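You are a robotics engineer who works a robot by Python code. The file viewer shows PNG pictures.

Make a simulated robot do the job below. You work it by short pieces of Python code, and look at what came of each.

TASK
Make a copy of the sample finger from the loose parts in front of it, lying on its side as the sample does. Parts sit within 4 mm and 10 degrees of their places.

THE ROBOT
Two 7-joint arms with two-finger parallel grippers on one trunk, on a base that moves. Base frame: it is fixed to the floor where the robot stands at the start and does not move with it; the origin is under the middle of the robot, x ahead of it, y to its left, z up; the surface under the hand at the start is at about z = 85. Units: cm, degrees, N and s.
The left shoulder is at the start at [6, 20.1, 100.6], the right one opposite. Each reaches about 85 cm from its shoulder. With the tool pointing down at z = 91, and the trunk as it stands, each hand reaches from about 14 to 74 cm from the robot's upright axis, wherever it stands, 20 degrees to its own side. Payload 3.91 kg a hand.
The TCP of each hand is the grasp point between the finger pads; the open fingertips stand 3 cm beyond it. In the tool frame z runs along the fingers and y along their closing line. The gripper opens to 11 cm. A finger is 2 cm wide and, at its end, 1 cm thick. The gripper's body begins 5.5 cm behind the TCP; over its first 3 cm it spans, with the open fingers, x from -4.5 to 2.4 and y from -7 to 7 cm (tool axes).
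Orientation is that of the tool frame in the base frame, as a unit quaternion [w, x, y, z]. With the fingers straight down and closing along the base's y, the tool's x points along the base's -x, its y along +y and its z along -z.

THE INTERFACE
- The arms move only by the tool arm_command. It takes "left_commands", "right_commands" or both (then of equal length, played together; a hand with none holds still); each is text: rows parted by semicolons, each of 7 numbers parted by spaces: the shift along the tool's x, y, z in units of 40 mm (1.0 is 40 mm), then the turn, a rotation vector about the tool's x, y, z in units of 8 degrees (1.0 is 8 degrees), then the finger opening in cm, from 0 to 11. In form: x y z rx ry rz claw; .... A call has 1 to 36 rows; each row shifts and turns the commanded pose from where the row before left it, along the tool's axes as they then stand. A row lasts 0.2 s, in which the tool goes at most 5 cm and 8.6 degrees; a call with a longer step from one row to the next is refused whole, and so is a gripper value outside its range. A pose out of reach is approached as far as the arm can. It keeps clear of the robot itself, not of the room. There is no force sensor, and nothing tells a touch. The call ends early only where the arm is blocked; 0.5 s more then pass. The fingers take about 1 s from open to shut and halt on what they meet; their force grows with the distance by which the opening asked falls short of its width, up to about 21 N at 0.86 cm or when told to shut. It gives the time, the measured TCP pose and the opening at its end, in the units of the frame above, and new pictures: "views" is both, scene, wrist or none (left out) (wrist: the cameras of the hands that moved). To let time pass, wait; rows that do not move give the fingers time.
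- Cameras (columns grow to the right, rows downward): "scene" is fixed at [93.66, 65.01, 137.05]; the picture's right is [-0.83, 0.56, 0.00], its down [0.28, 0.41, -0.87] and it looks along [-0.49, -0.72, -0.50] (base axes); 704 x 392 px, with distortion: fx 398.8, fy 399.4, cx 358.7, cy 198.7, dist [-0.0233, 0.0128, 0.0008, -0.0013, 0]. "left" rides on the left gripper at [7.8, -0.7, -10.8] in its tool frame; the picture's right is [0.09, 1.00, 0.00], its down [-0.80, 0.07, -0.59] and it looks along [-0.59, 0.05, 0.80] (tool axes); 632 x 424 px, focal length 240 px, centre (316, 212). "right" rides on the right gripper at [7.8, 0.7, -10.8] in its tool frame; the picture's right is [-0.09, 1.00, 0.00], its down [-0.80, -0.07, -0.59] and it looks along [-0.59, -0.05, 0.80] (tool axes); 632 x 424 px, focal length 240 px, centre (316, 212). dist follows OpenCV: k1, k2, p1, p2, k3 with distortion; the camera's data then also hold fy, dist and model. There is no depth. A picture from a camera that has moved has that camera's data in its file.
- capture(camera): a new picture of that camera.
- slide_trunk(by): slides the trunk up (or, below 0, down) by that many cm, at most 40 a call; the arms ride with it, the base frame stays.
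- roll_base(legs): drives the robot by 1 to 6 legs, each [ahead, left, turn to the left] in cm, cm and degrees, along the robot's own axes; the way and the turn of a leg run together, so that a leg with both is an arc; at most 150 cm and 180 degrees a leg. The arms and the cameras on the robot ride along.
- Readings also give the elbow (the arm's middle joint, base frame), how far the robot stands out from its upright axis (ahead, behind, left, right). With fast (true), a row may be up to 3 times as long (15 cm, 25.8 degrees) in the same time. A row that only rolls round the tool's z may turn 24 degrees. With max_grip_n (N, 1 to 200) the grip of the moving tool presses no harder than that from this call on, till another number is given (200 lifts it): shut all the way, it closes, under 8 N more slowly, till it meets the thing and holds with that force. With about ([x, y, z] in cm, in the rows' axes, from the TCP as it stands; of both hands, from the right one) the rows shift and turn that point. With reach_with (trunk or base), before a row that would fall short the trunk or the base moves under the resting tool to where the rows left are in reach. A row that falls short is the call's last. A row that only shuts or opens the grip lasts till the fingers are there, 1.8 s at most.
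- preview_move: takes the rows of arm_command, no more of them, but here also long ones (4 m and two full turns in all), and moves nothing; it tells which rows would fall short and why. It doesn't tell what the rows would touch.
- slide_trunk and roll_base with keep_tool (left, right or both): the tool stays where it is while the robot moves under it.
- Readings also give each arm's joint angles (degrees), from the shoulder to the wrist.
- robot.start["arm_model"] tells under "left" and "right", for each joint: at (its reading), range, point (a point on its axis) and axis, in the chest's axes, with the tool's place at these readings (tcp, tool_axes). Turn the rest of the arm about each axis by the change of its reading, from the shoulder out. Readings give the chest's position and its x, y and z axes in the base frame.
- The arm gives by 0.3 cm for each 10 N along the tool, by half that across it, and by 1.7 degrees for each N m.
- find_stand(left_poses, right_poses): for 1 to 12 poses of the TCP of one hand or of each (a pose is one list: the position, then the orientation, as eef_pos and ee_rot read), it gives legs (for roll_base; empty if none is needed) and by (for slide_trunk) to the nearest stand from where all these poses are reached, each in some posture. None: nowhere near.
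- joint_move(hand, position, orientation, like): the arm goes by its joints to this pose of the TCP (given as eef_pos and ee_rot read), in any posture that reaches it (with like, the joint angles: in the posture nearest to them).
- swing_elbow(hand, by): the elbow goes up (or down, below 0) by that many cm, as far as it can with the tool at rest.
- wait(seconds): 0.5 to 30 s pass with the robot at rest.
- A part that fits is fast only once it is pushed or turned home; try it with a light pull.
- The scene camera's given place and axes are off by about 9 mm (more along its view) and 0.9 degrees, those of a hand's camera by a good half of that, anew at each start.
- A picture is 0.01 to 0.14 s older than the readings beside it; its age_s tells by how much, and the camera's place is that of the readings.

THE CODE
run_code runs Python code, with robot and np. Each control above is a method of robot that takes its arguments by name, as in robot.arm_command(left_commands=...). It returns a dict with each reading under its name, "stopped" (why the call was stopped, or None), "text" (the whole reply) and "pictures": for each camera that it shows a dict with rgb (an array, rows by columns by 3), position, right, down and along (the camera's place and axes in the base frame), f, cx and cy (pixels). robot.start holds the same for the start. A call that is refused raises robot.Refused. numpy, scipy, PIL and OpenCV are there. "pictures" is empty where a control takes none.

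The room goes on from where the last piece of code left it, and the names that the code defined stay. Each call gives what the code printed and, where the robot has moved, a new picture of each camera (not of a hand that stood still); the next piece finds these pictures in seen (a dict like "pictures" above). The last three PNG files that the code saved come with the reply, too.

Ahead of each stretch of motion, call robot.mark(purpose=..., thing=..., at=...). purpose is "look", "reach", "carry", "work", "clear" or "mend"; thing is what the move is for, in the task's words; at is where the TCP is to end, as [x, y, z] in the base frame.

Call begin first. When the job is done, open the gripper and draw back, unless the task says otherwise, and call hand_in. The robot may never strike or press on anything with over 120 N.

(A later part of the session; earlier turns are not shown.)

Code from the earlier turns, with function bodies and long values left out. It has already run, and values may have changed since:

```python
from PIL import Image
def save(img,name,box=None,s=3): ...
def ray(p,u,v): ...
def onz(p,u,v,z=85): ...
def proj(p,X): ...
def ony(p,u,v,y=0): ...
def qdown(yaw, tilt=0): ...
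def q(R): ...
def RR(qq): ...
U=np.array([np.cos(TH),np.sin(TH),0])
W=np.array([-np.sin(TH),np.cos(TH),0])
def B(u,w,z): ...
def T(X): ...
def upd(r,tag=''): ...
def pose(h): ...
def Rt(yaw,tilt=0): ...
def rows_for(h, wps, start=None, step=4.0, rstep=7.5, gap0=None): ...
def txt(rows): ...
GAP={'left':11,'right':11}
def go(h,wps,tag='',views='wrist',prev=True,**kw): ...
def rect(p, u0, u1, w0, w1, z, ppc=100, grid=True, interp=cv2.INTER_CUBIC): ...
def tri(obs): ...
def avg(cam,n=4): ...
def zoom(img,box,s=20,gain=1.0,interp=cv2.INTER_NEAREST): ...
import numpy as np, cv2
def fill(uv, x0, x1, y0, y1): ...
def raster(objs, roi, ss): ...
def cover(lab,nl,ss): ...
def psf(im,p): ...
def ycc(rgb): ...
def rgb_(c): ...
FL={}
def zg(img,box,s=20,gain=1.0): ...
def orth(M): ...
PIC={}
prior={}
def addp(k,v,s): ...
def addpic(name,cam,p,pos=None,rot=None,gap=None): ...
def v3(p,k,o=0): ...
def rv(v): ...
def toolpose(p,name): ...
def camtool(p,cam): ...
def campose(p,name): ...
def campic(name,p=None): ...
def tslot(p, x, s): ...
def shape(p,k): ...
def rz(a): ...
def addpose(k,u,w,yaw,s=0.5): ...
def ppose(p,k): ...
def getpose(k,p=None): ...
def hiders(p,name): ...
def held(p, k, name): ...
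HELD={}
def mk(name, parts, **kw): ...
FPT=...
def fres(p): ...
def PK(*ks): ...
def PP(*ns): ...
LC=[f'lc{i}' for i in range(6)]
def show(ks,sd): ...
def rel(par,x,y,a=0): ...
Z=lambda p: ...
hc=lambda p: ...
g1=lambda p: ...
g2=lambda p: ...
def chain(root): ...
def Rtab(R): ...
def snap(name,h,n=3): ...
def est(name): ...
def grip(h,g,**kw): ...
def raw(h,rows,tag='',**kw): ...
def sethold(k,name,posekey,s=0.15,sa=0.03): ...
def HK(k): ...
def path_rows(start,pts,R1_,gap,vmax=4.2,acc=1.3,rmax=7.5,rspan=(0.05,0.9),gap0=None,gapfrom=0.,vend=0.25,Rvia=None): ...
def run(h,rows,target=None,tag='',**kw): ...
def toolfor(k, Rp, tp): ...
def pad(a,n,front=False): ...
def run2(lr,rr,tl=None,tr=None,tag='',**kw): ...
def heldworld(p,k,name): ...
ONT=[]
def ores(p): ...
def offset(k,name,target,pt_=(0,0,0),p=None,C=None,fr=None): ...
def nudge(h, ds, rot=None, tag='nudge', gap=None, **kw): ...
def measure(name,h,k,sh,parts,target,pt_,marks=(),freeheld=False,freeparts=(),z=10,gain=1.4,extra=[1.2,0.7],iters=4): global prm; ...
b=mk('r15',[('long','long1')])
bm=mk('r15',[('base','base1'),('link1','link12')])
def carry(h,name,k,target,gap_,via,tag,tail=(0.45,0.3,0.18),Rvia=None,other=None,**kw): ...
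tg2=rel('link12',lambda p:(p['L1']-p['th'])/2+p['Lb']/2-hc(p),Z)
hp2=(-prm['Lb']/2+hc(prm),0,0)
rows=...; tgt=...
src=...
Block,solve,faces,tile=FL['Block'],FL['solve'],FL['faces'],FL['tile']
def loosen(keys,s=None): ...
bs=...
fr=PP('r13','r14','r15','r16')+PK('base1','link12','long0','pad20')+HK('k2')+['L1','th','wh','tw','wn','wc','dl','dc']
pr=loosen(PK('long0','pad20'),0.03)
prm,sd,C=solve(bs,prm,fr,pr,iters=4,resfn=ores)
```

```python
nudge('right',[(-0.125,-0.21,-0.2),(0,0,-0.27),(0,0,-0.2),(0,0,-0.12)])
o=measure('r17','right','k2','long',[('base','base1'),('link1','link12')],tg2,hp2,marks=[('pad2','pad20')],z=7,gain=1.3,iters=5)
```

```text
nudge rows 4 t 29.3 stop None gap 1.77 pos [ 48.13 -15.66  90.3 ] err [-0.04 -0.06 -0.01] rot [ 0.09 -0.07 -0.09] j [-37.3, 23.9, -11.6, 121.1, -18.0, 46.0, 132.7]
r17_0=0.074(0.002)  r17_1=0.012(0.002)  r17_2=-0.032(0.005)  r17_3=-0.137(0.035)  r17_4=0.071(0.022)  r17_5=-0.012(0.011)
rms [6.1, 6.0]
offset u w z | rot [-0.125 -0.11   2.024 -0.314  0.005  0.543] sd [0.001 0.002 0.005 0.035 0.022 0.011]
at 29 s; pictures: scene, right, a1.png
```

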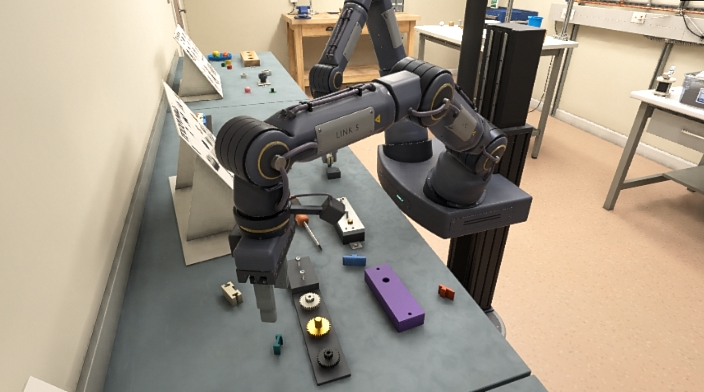

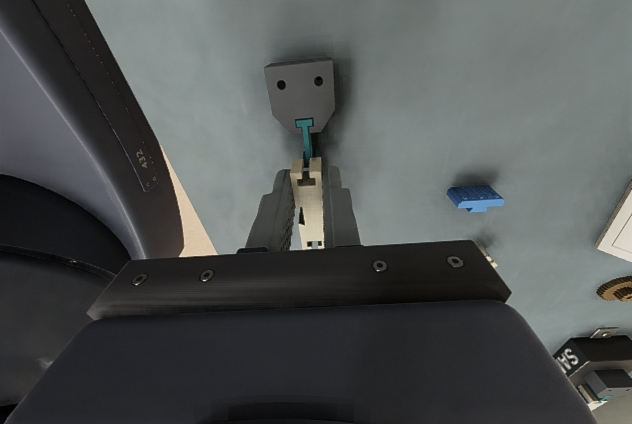

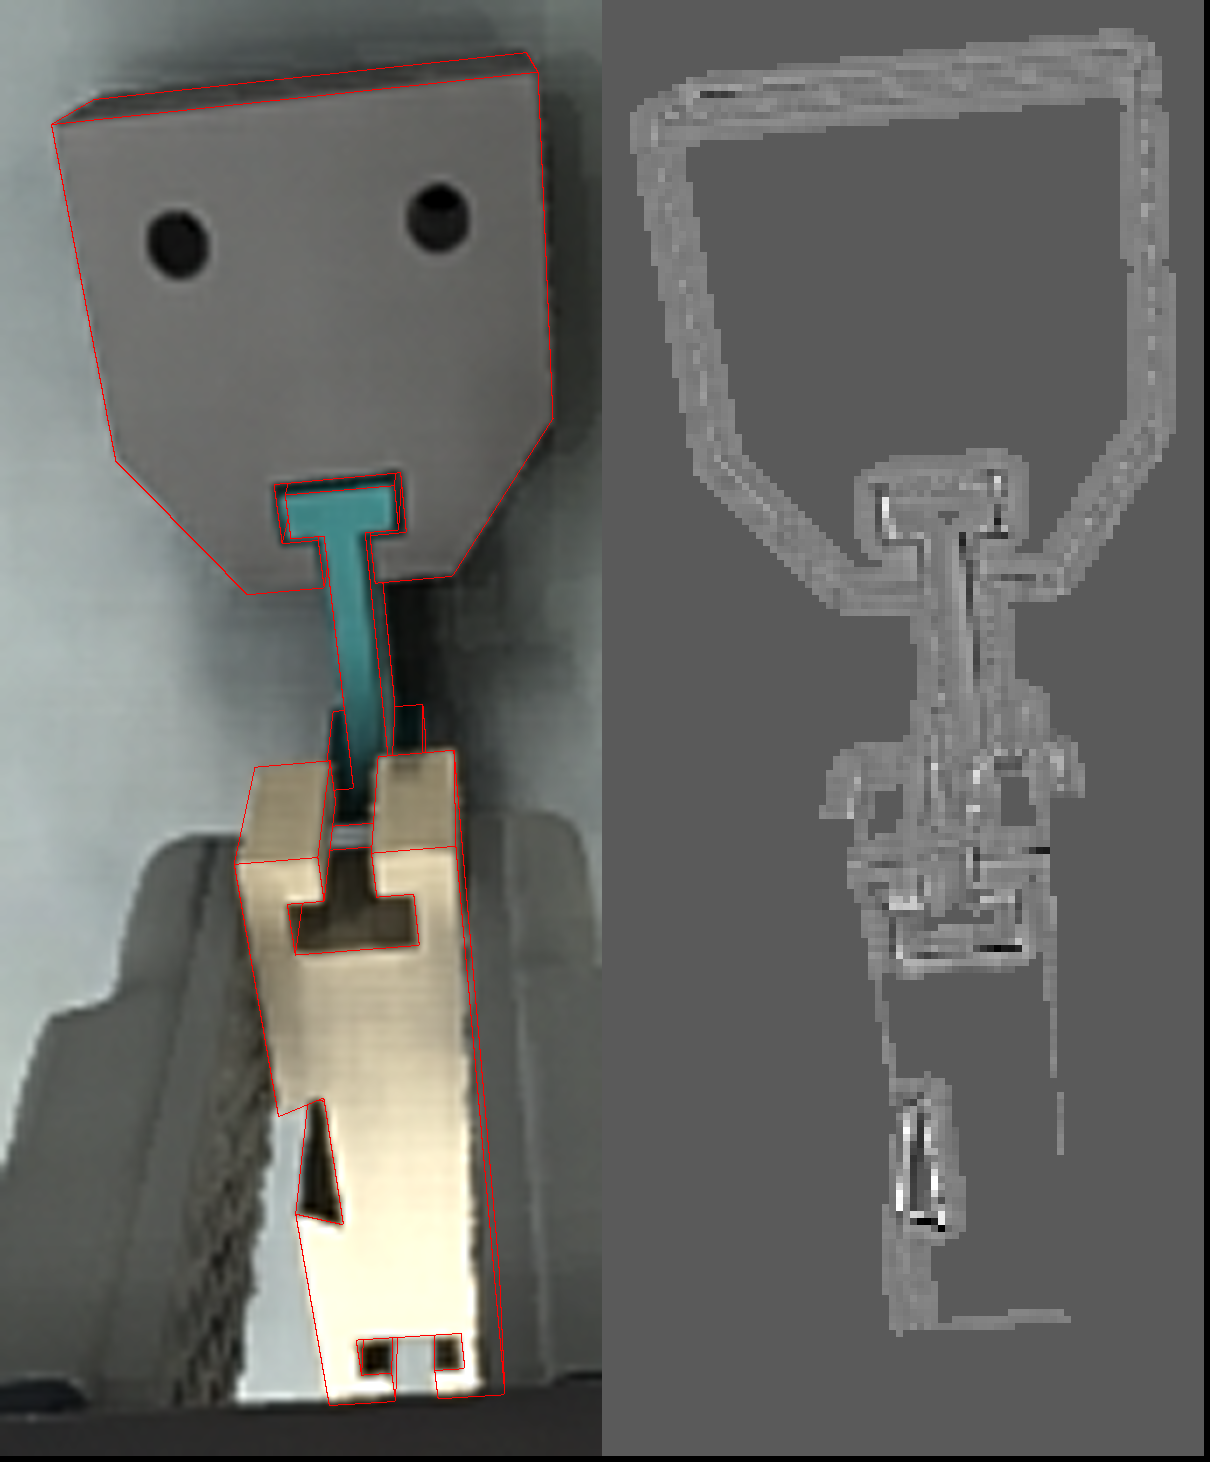

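```python
nudge('right',[(0.09,0.09,0.02),(0.05,0.055,0),(0,0,0)])
o=measure('r18','right','k2','long',[('base','base1'),('link1','link12')],tg2,hp2,marks=[('pad2','pad20')],z=7,gain=1.3,iters=5)
```

```text
nudge rows 3 t 30.2 stop None gap 1.77 pos [ 48.31 -15.57  90.37] err [ 0.04 -0.06  0.05] rot [-0. -0.  0.] j [-37.2, 24.2, -11.5, 120.6, -17.9, 46.1, 132.5]
r18_0=-0.054(0.002)  r18_1=-0.009(0.002)  r18_2=0.003(0.005)  r18_3=-0.127(0.035)  r18_4=0.112(0.024)  r18_5=-0.029(0.011)
rms [6.1, 6.4]
offset u w z | rot [ 0.061  0.004  2.039 -0.312  0.025  0.583] sd [0.001 0.002 0.005 0.035 0.024 0.011]
at 30 s; pictures: scene, a1.png
```

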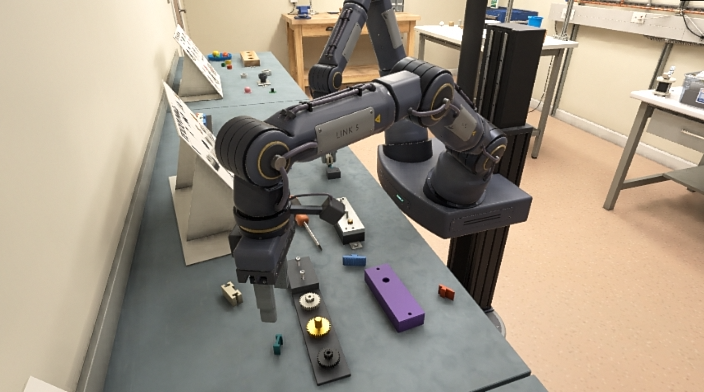

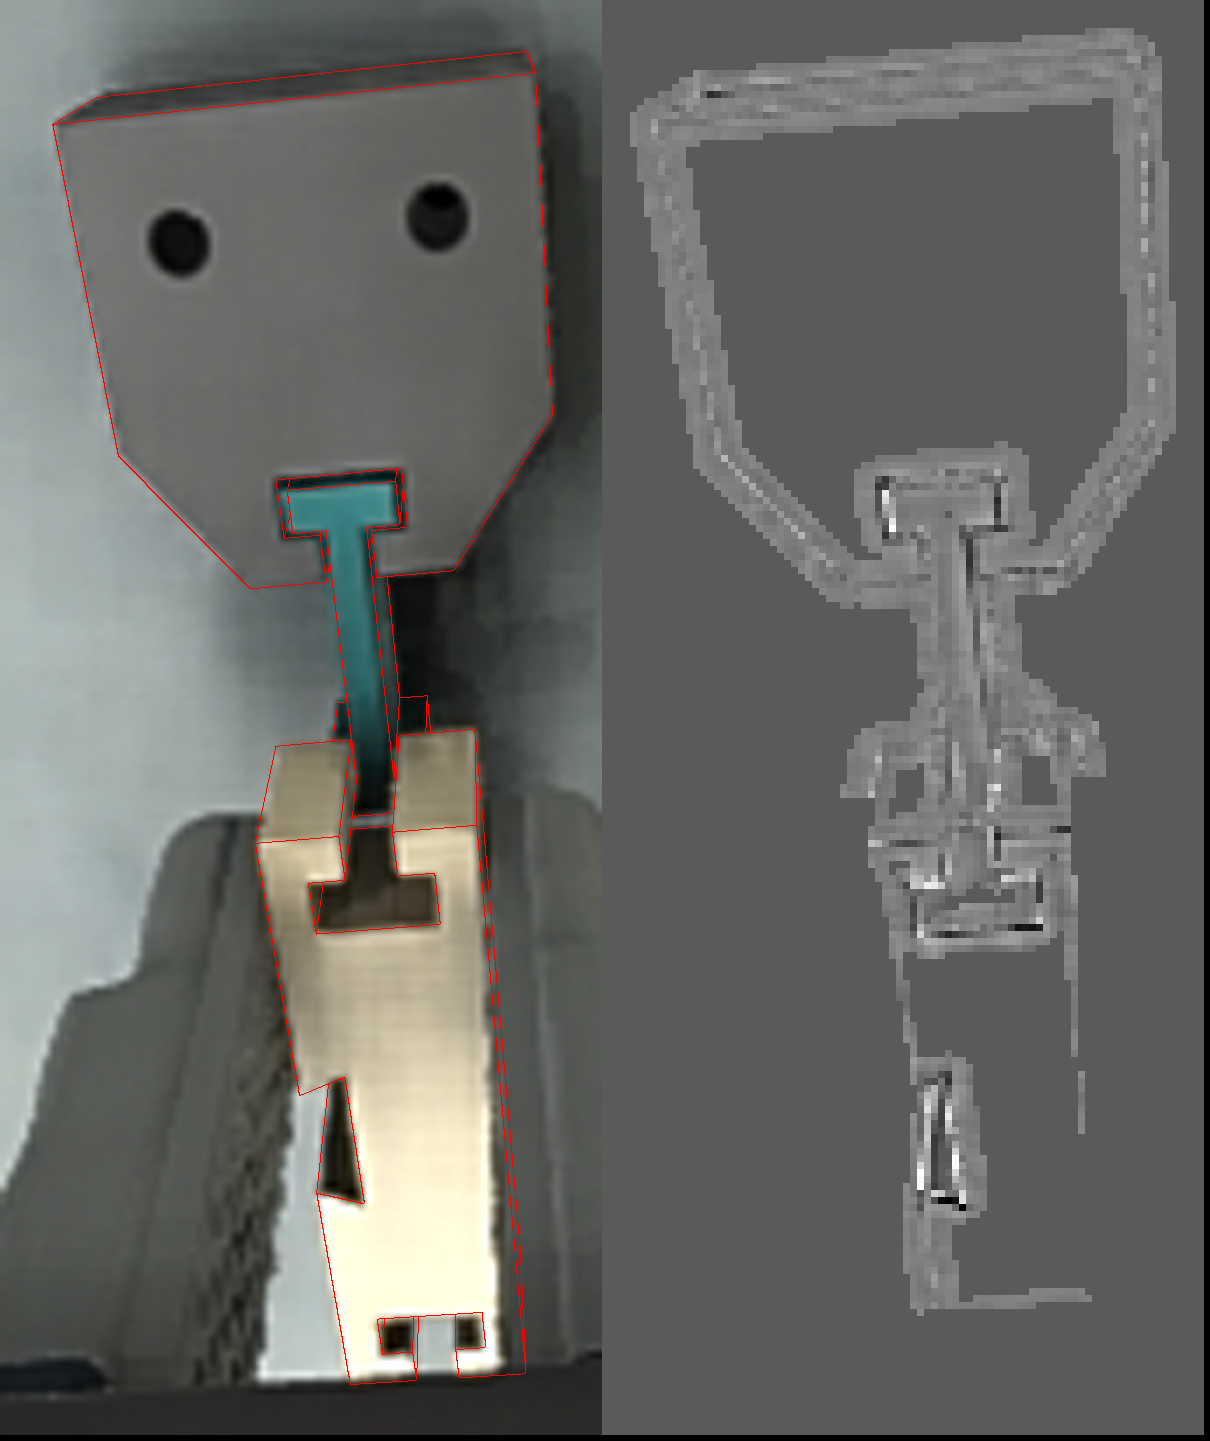

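```python
nudge('right',[(-0.03,-0.012,-0.05),(0,0,-0.08),(0,0,-0.12),(0,0,-0.15)])
o=measure('r19','right','k2','long',[('base','base1'),('link1','link12')],tg2,hp2,marks=[('pad2','pad20')],z=7,gain=1.3,iters=5,freeheld=True,freeparts=['base1','link12'])
```

```text
nudge rows 4 t 31.3 stop None gap 1.77 pos [ 48.23 -15.64  90.  ] err [-0.05 -0.05  0.03] rot [-0. -0.  0.] j [-37.2, 24.6, -11.6, 120.8, -18.0, 45.5, 132.6]
r19_0=0.026(0.007)  r19_1=0.039(0.007)  r19_2=-0.057(0.007)  r19_3=-0.166(0.039)  r19_4=0.043(0.028)  r19_5=0.078(0.030)  k2.h0=0.004(0.006)  k2.h1=0.032(0.004)  k2.h2=-0.067(0.008)  k2.h3=-0.688(0.102)  k2.h4=-0.319(0.072)  k2.h5=-0.315(0.033)  base1.u=48.311(0.008)  base1.w=-12.630(0.007)  base1.a=-92.148(0.066)  link12.u=48.290(0.008)  link12.w=-13.360(0.007)  link12.a=-92.237(0.140)
rms [5.5, 5.7]
offset u w z | rot [ 0.091  0.028  1.76  -0.337 -0.663  0.452] sd [0.006 0.007 0.011 0.082 0.105 0.139]
at 31 s; pictures: scene, right, a1.png
```

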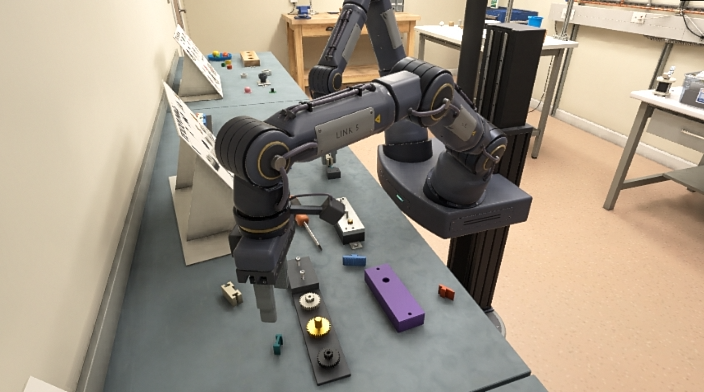

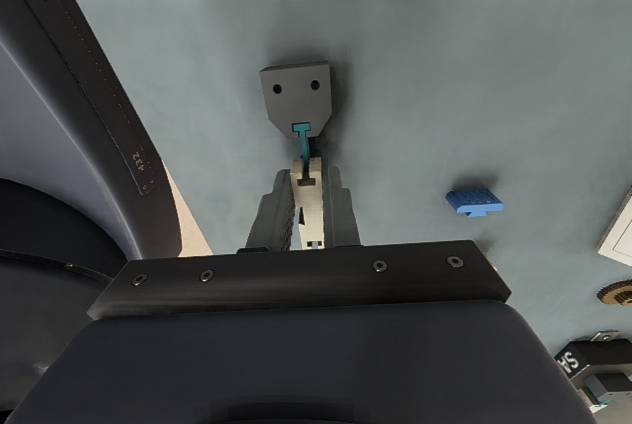

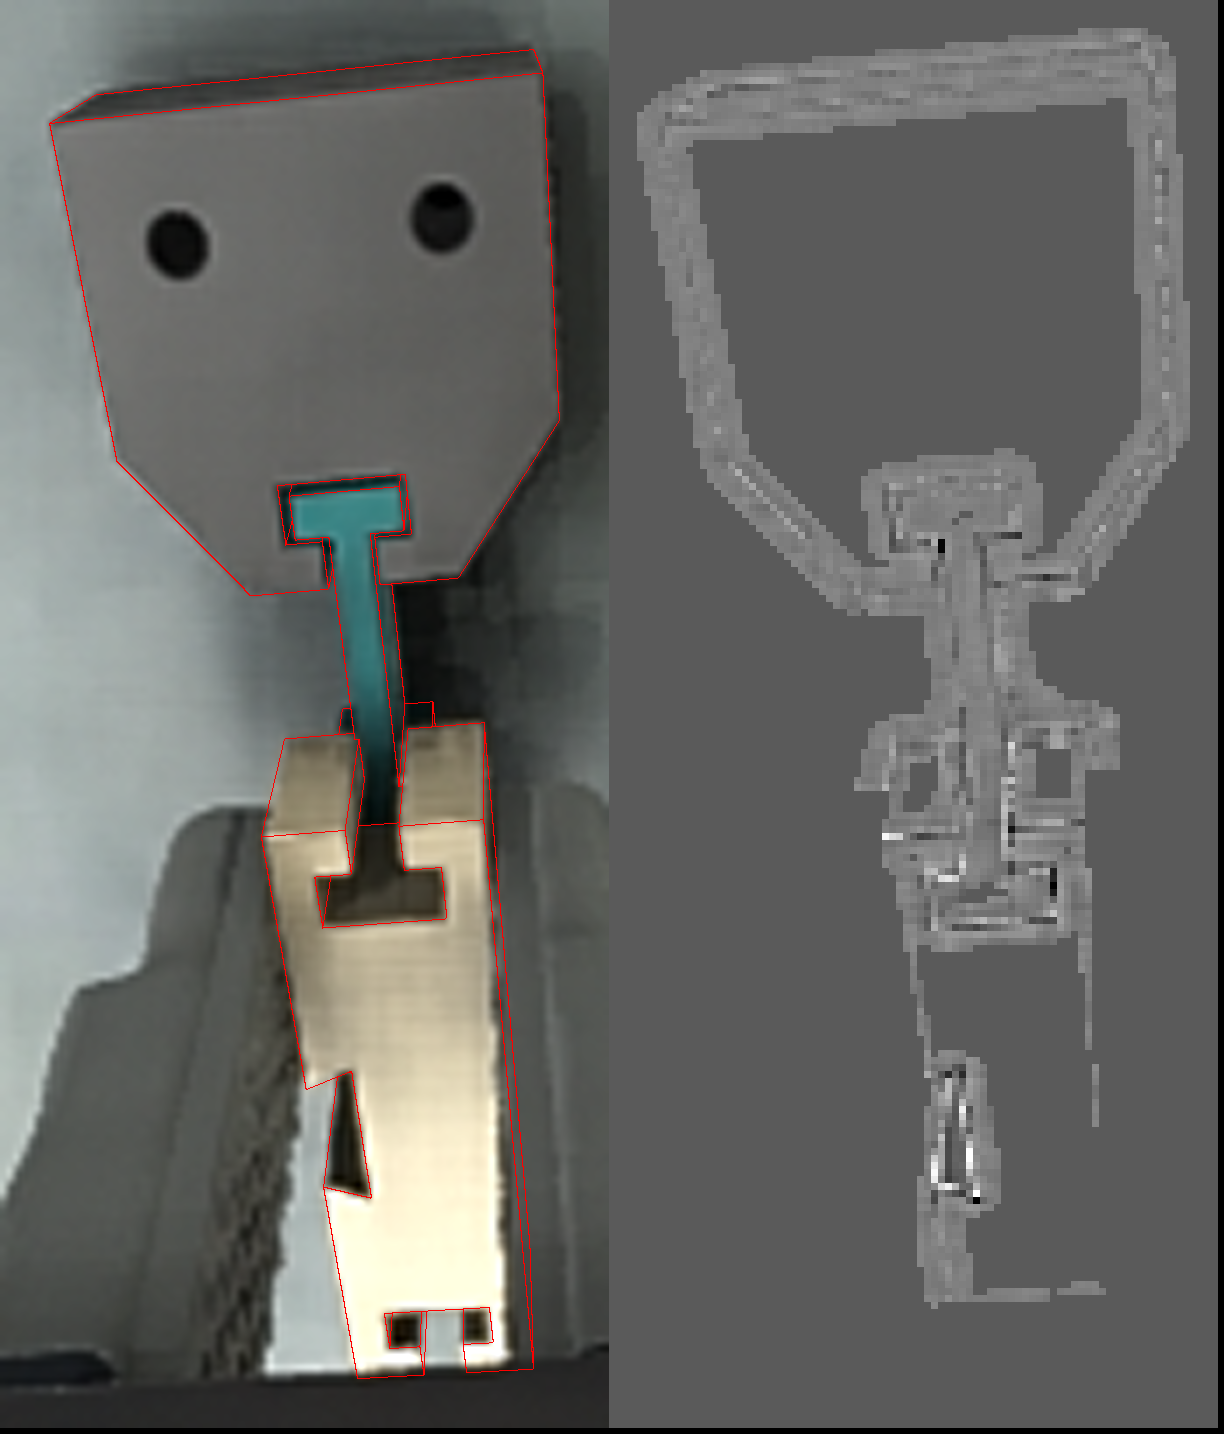

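```python
def cmp(n1,n2,box,z=7,gain=1.3):
    a,b=PIC[n1]['img'],PIC[n2]['img']
    d=np.clip(128+3*(b-a),0,255)
    Image.fromarray(tile([zoom(x,box,z,g,cv2.INTER_CUBIC) for x,g in((a,gain),(b,gain),(d,1))])).save('a.png')
cmp('r18','r19',(270,110,350,255))
for n in('r16','r17','r18','r19'): print(n,toolpose(prm,n)[1].round(3),PIC[n]['t'].round(3))
```

```text
r16 [ 48.387 -15.335  91.177] [ 48.294 -15.42   91.186]
r17 [ 48.134 -15.662  90.274] [ 48.059 -15.675  90.305]
r18 [ 48.322 -15.548  90.289] [ 48.376 -15.54   90.286]
r19 [ 48.307 -15.532  89.962] [ 48.281 -15.572  90.019]
at 31 s; pictures: a.png
```

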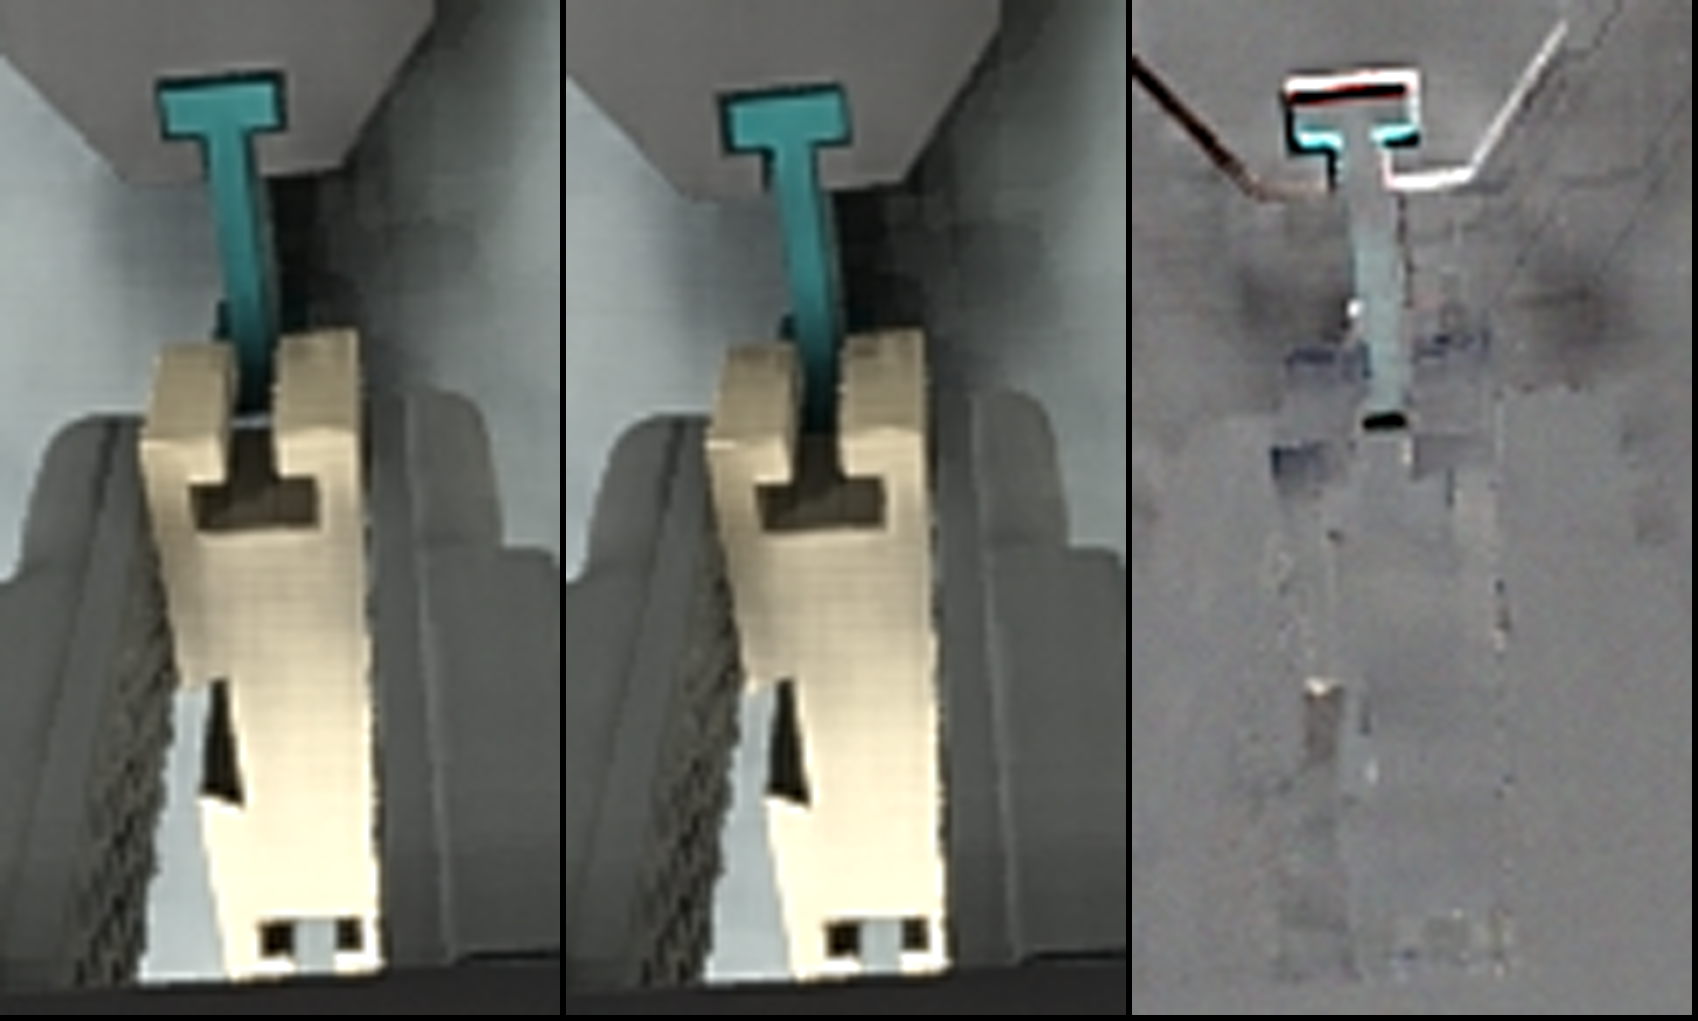

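```python
nudge('right',[(-0.02,0,-0.25),(-0.02,0,-0.4),(0,0,-0.42),(0,0,-0.35),(0,0,-0.2),(0,0,-0.1)])
o=measure('r20','right','k2','long',[('base','base1'),('link1','link12')],tg2,hp2,marks=[('pad2','pad20')],z=7,gain=1.3,iters=5,freeparts=['base1','link12'])
cmp('r19','r20',(270,110,350,255))
```

```text
nudge rows 6 t 32.8 stop None gap 1.77 pos [ 48.35 -15.54  88.28] err [0.16 0.09 0.  ] rot [-0. -0.  0.] j [-36.6, 27.1, -12.1, 121.8, -18.4, 41.9, 132.8]
r20_0=0.037(0.007)  r20_1=0.039(0.007)  r20_2=-0.032(0.007)  r20_3=-0.122(0.049)  r20_4=0.187(0.031)  r20_5=0.006(0.031)  base1.u=48.342(0.008)  base1.w=-12.637(0.007)  base1.a=-91.963(0.062)  link12.u=48.340(0.008)  link12.w=-13.330(0.007)  link12.a=-91.128(0.138)
rms [5.0, 5.7]
offset u w z | rot [ 0.052  0.011  0.079 -0.261 -0.48  -0.733] sd [0.004 0.004 0.007 0.049 0.031 0.133]
at 33 s; pictures: scene, right, a1.png, a.png
```

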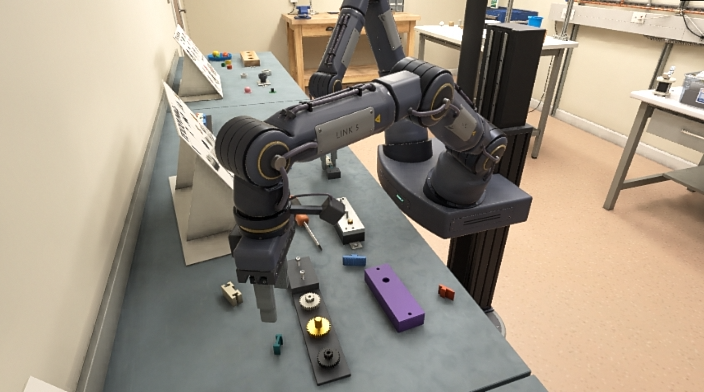

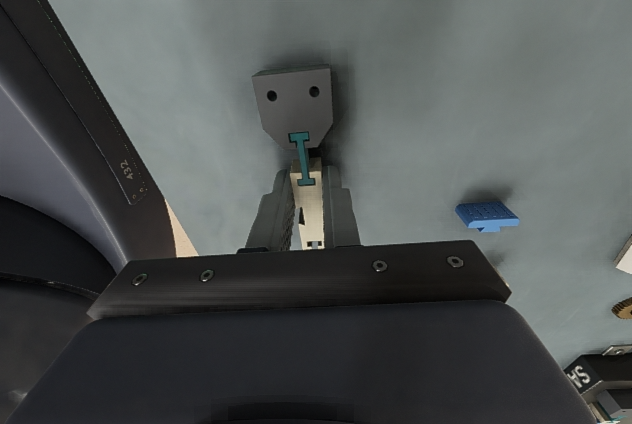

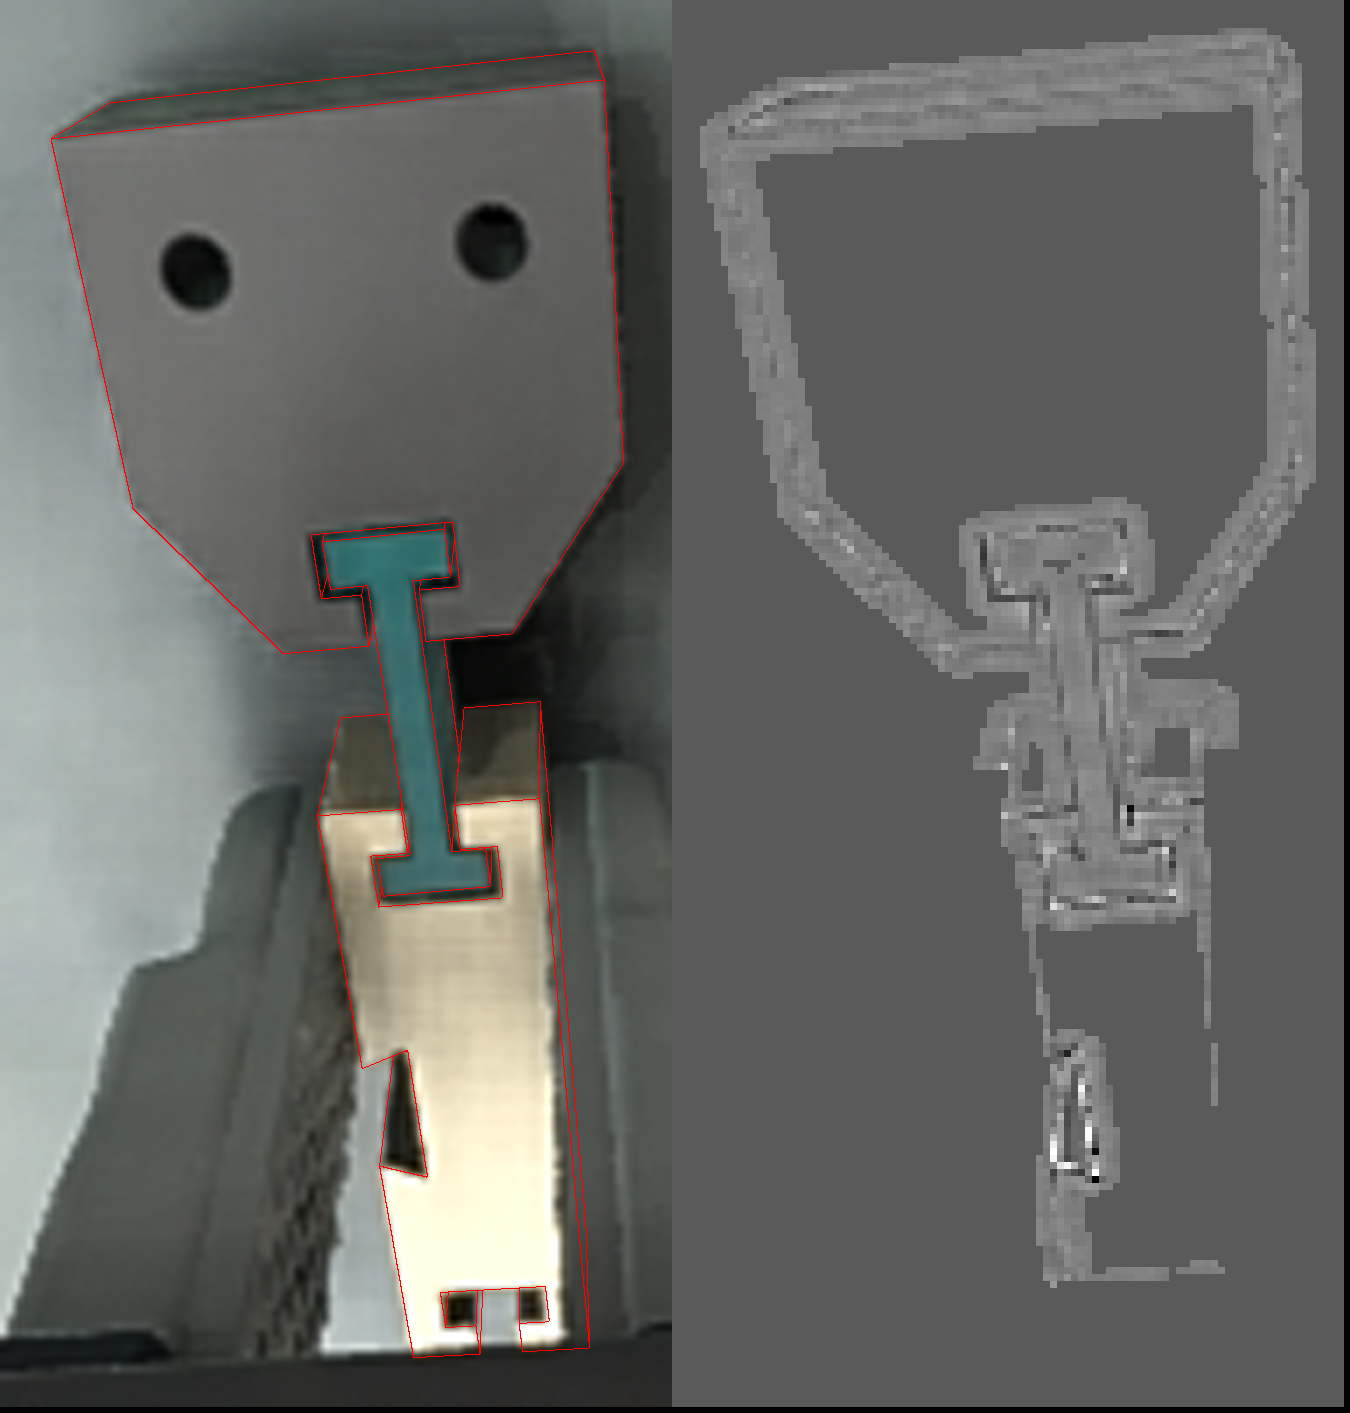

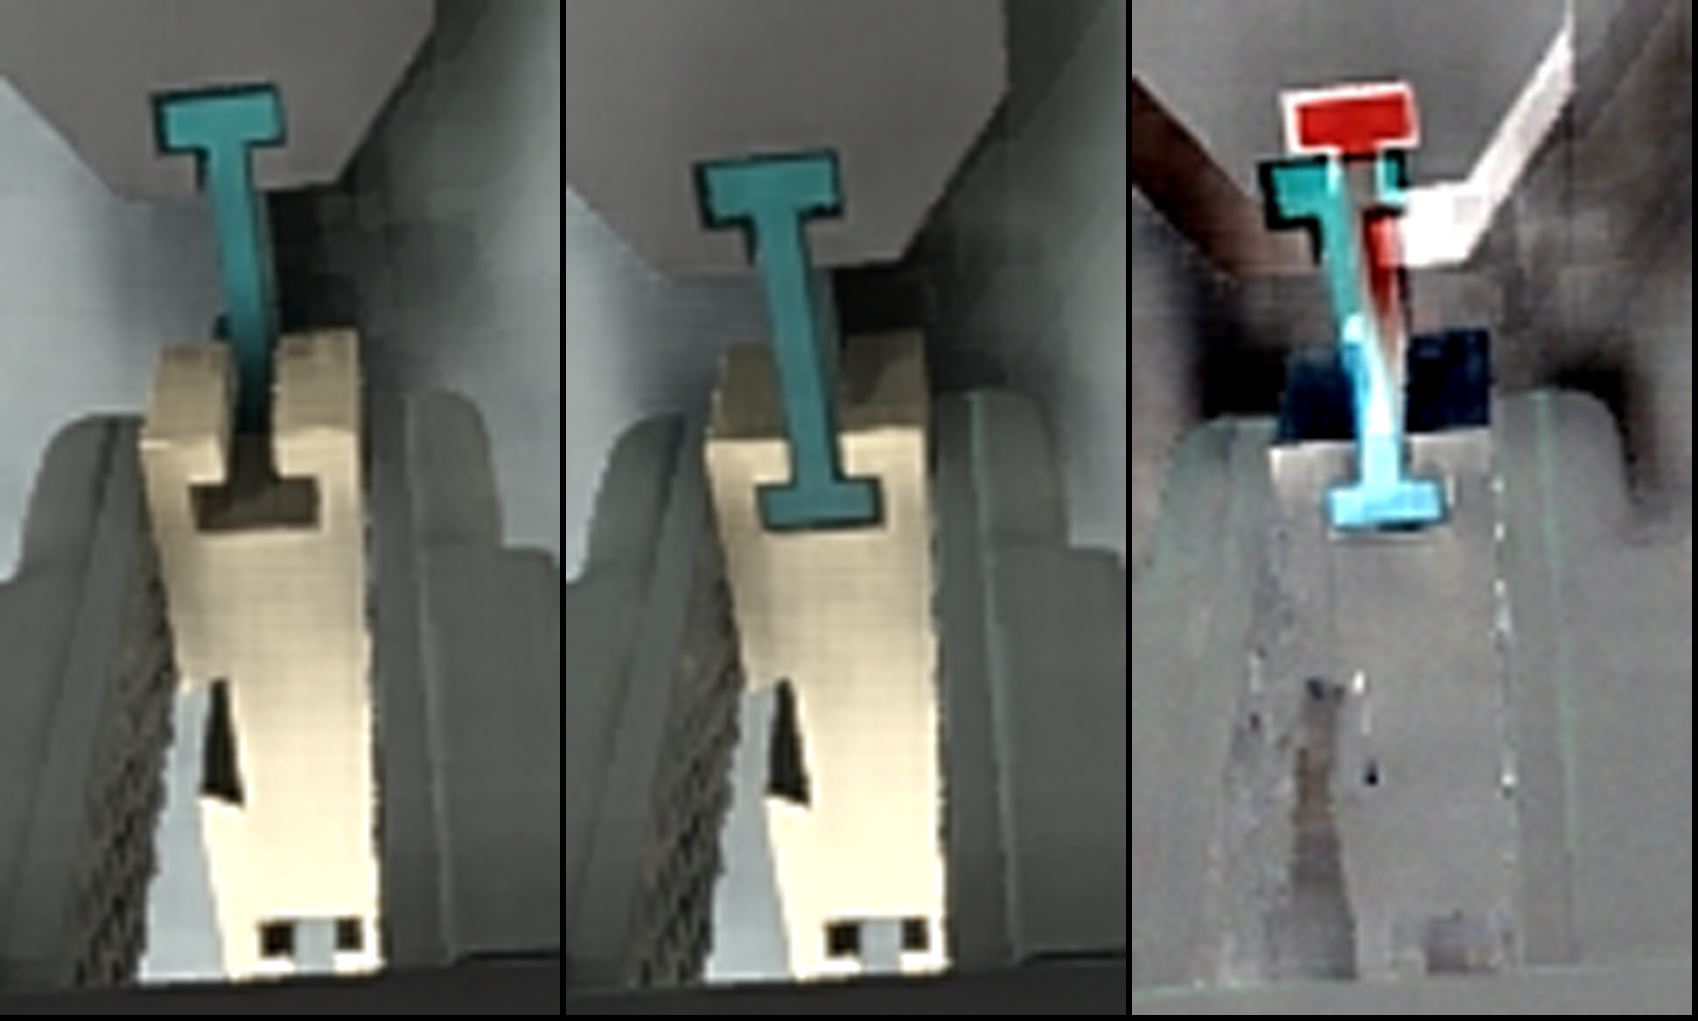

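```python
Image.fromarray(tile([zg(PIC['l1']['img'],(196,150,238,196),15,1.2),zg(PIC['l1']['img'],(388,162,430,208),15,1.2),zg(PIC['l2']['img'],(242,152,284,198),15,1.4),zg(PIC['l2']['img'],(346,160,388,206),15,1.4)],1300)).save('a.png')
Image.fromarray(tile([rect(campic('l2'),68,76,38,47,86.9,80),rect(campic('l1'),50,60,22,33,86.9,70)])).save('b.png')
```

```text
at 33 s; pictures: a.png, b.png
```

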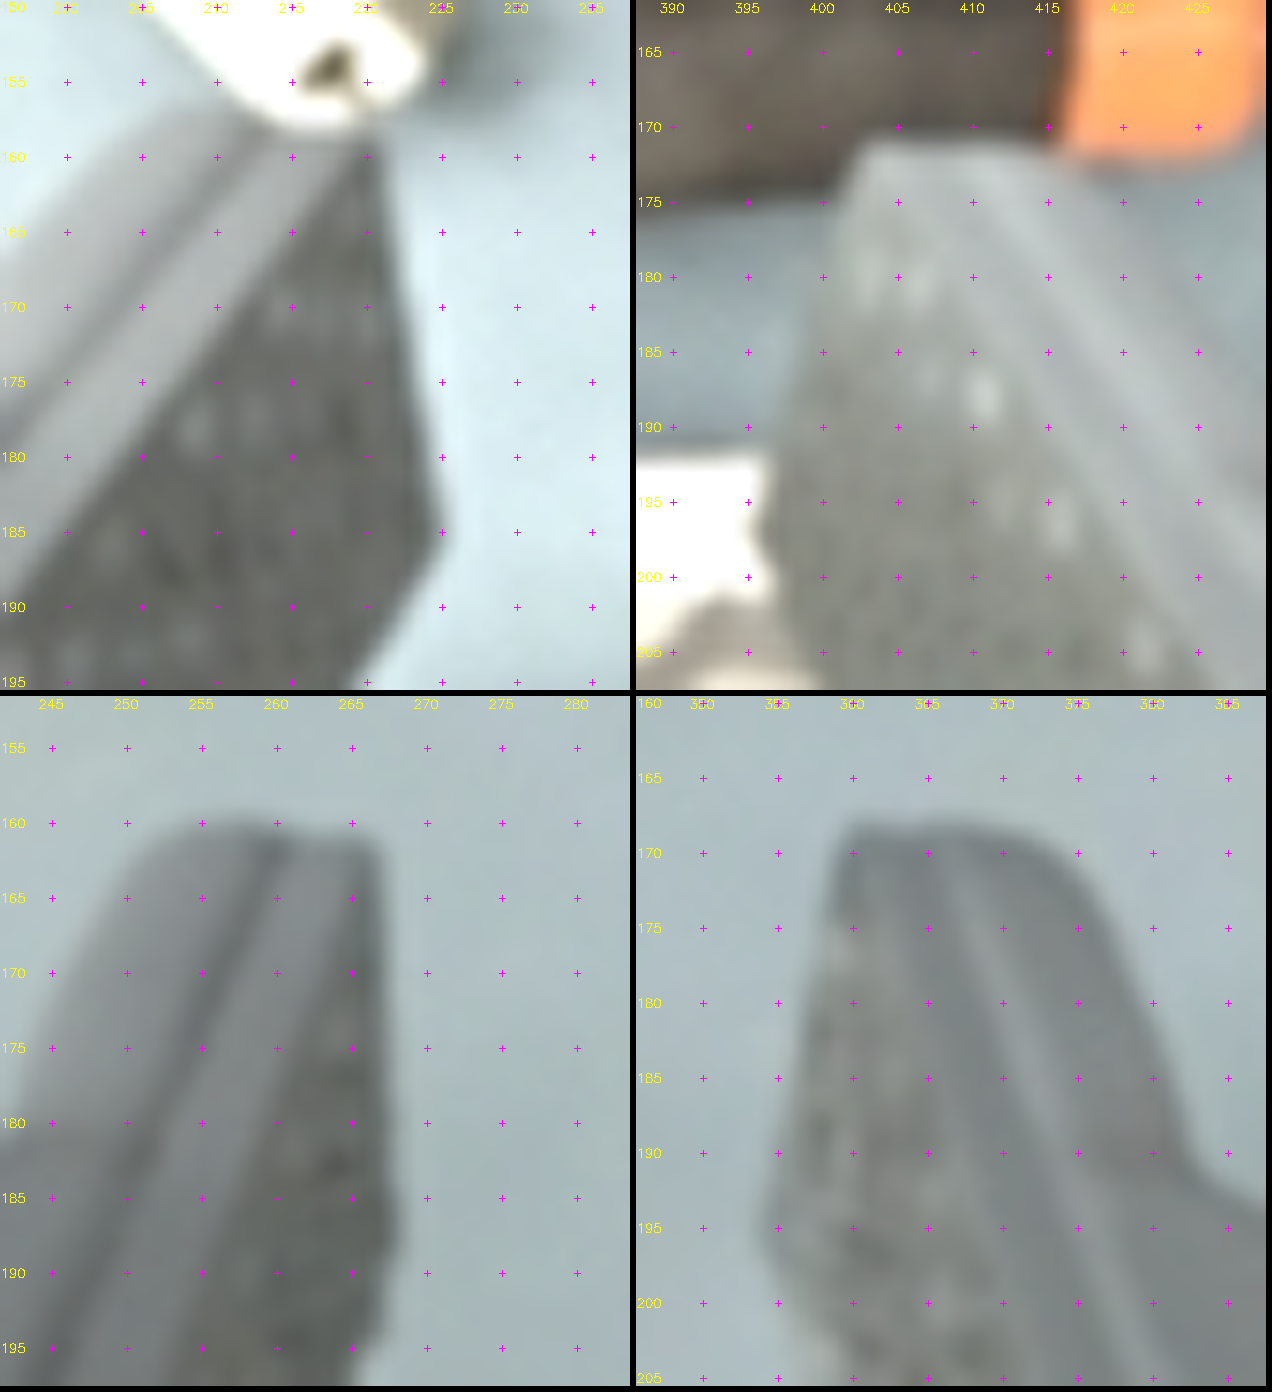

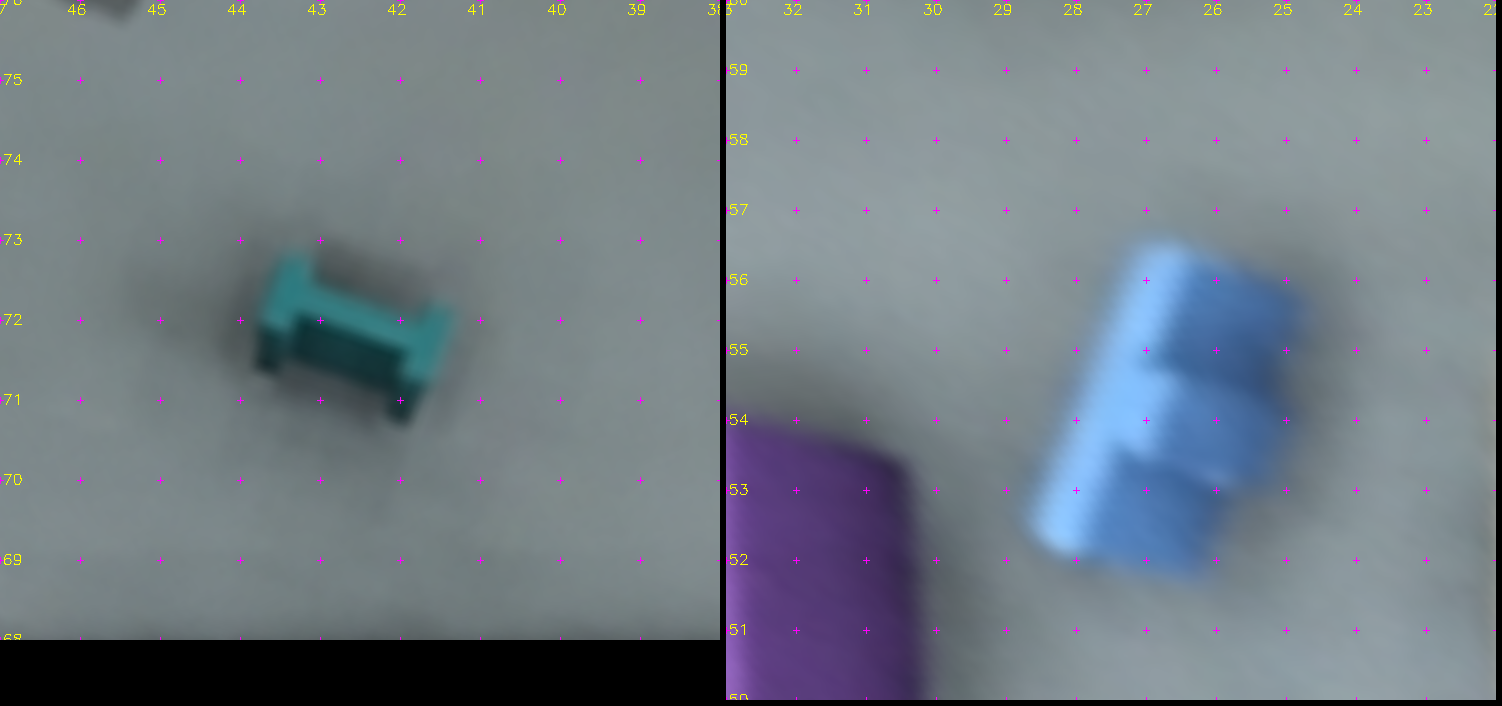

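```python
FPT['left']=[((1,-5.51,3),(221.0,157.3)),((-1,-5.51,3),(225.5,185.5)),((1,5.51,3),(402.4,170.6)),((-1,5.51,3),(395.3,197.0)),((1,-2.76,3),(266.6,160.7)),((-1,-2.76,3),(268.3,187.8)),((1,2.76,3),(359.3,168.2)),((-1,2.76,3),(353.5,195.5))]
prm,sd,C=solve([],prm,LC,prior,resfn=fres,verbose=False);show(LC,sd);print((fres(prm)*.4).round(1))
addpose('baseS',48.287,-12.660,-91.86);addpose('longS',45.335,-32.39,-2.94)
addpose('link20',72.1,42.55,-109.5);addpose('pad10',54.2,27.15,159.5)
LB=[mk(n,[m]) for n in('l0','l1') for m in(('base','baseS'),('long','longS'),('pad2','pad20'),('tip','tip0'),('pad1','pad10'))]+[mk('l1',[('link1','link10')]),mk('l2',[('link2','link20')]),mk('l1',[('link2','link20')])]
fr=LC+PP('l0','l1','l2')+PK('link20','pad10')
prm,sd,C=solve(LB,prm,fr,prior,iters=6,extra=[1.5,1.0,0.6],resfn=fres);show(fr,sd)
best=[]
for s1 in(0.6,0.75,0.9,1.05,1.2):
    FL['PSF']['left']=((s1,0,1),(max(1.1,s1),0,1));c=0
    for b in LB: b.setup(prm);c+=b.cost
    best.append((c,s1))
print(best);s1=min(best)[1];FL['PSF']['left']=((s1,0,1),(max(1.1,s1),0,1))
Image.fromarray(tile([b.view(prm,6) for b in LB])).save('a1.png')
```

```text
lc0=-0.419(0.085)  lc1=0.335(0.092)  lc2=0.340(0.054)  lc3=0.137(0.287)  lc4=-0.055(0.357)  lc5=0.362(0.173)
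[-0.6 -0.1 -0.1 -0.2  0.2 -0.  -0.   0.4  0.5 -0.2  0.3 -0.4 -0.6  0.2
 -0.2 -0.1 -0.   0.   0.7  0.4 -1.   0.5  0.5 -0.  -0.1  0.8 -0.1 -0.5
  0.1 -0.9]
0 rms [1.6, 3.8, 1.5, 2.2, 2.6, 2.0, 3.5, 0.9, 2.1, 2.0, 3.7, 1.9, 1.3] step/sd 6.3
1 rms [2.3, 2.2, 2.2, 2.5, 2.9, 3.0, 2.8, 1.3, 3.0, 2.7, 3.3, 3.0, 2.0] step/sd 5.1
2 rms [3.2, 3.6, 3.2, 3.8, 2.6, 3.2, 4.7, 2.0, 4.4, 3.2, 4.2, 4.2, 3.0] step/sd 5.8
3 rms [3.6, 5.3, 4.1, 5.1, 2.9, 3.5, 7.1, 2.9, 6.3, 2.7, 5.2, 5.4, 4.2] step/sd 3.8
4 rms [3.5, 5.4, 4.2, 5.0, 2.8, 3.4, 7.1, 3.0, 6.2, 2.4, 5.1, 5.5, 4.0] step/sd 1.3
5 rms [3.7, 5.4, 4.1, 5.0, 2.8, 3.4, 7.1, 3.0, 6.3, 2.3, 5.0, 5.4, 4.0] step/sd 3.3
lc0=-0.447(0.014)  lc1=0.316(0.012)  lc2=0.344(0.019)  lc3=0.001(0.025)  lc4=-0.005(0.029)  lc5=0.468(0.030)  l0_0=0.062(0.022)  l0_1=0.039(0.016)  l0_2=0.011(0.023)  l0_3=-0.040(0.021)  l0_4=0.026(0.034)  l0_5=-0.066(0.031)  l1_0=0.015(0.020)  l1_1=-0.049(0.013)  l1_2=0.021(0.020)  l1_3=0.079(0.026)  l1_4=0.046(0.038)  l1_5=-0.047(0.031)  l2_0=0.138(0.030)  l2_1=0.000(0.033)  l2_2=0.045(0.038)  l2_3=0.010(0.067)  l2_4=-0.071(0.067)  l2_5=-0.006(0.069)  link20.u=72.336(0.030)  link20.w=42.698(0.036)  link20.a=-104.154(0.859)  pad10.u=54.928(0.019)  pad10.w=27.200(0.022)  pad10.a=157.930(0.414)
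[(np.float64(9289.105061804163), 0.6), (np.float64(8931.006910301096), 0.75), (np.float64(9540.736811147308), 0.9), (np.float64(10782.210647762684), 1.05), (np.float64(12476.40701666904), 1.2)]
at 33 s; pictures: a1.png
```

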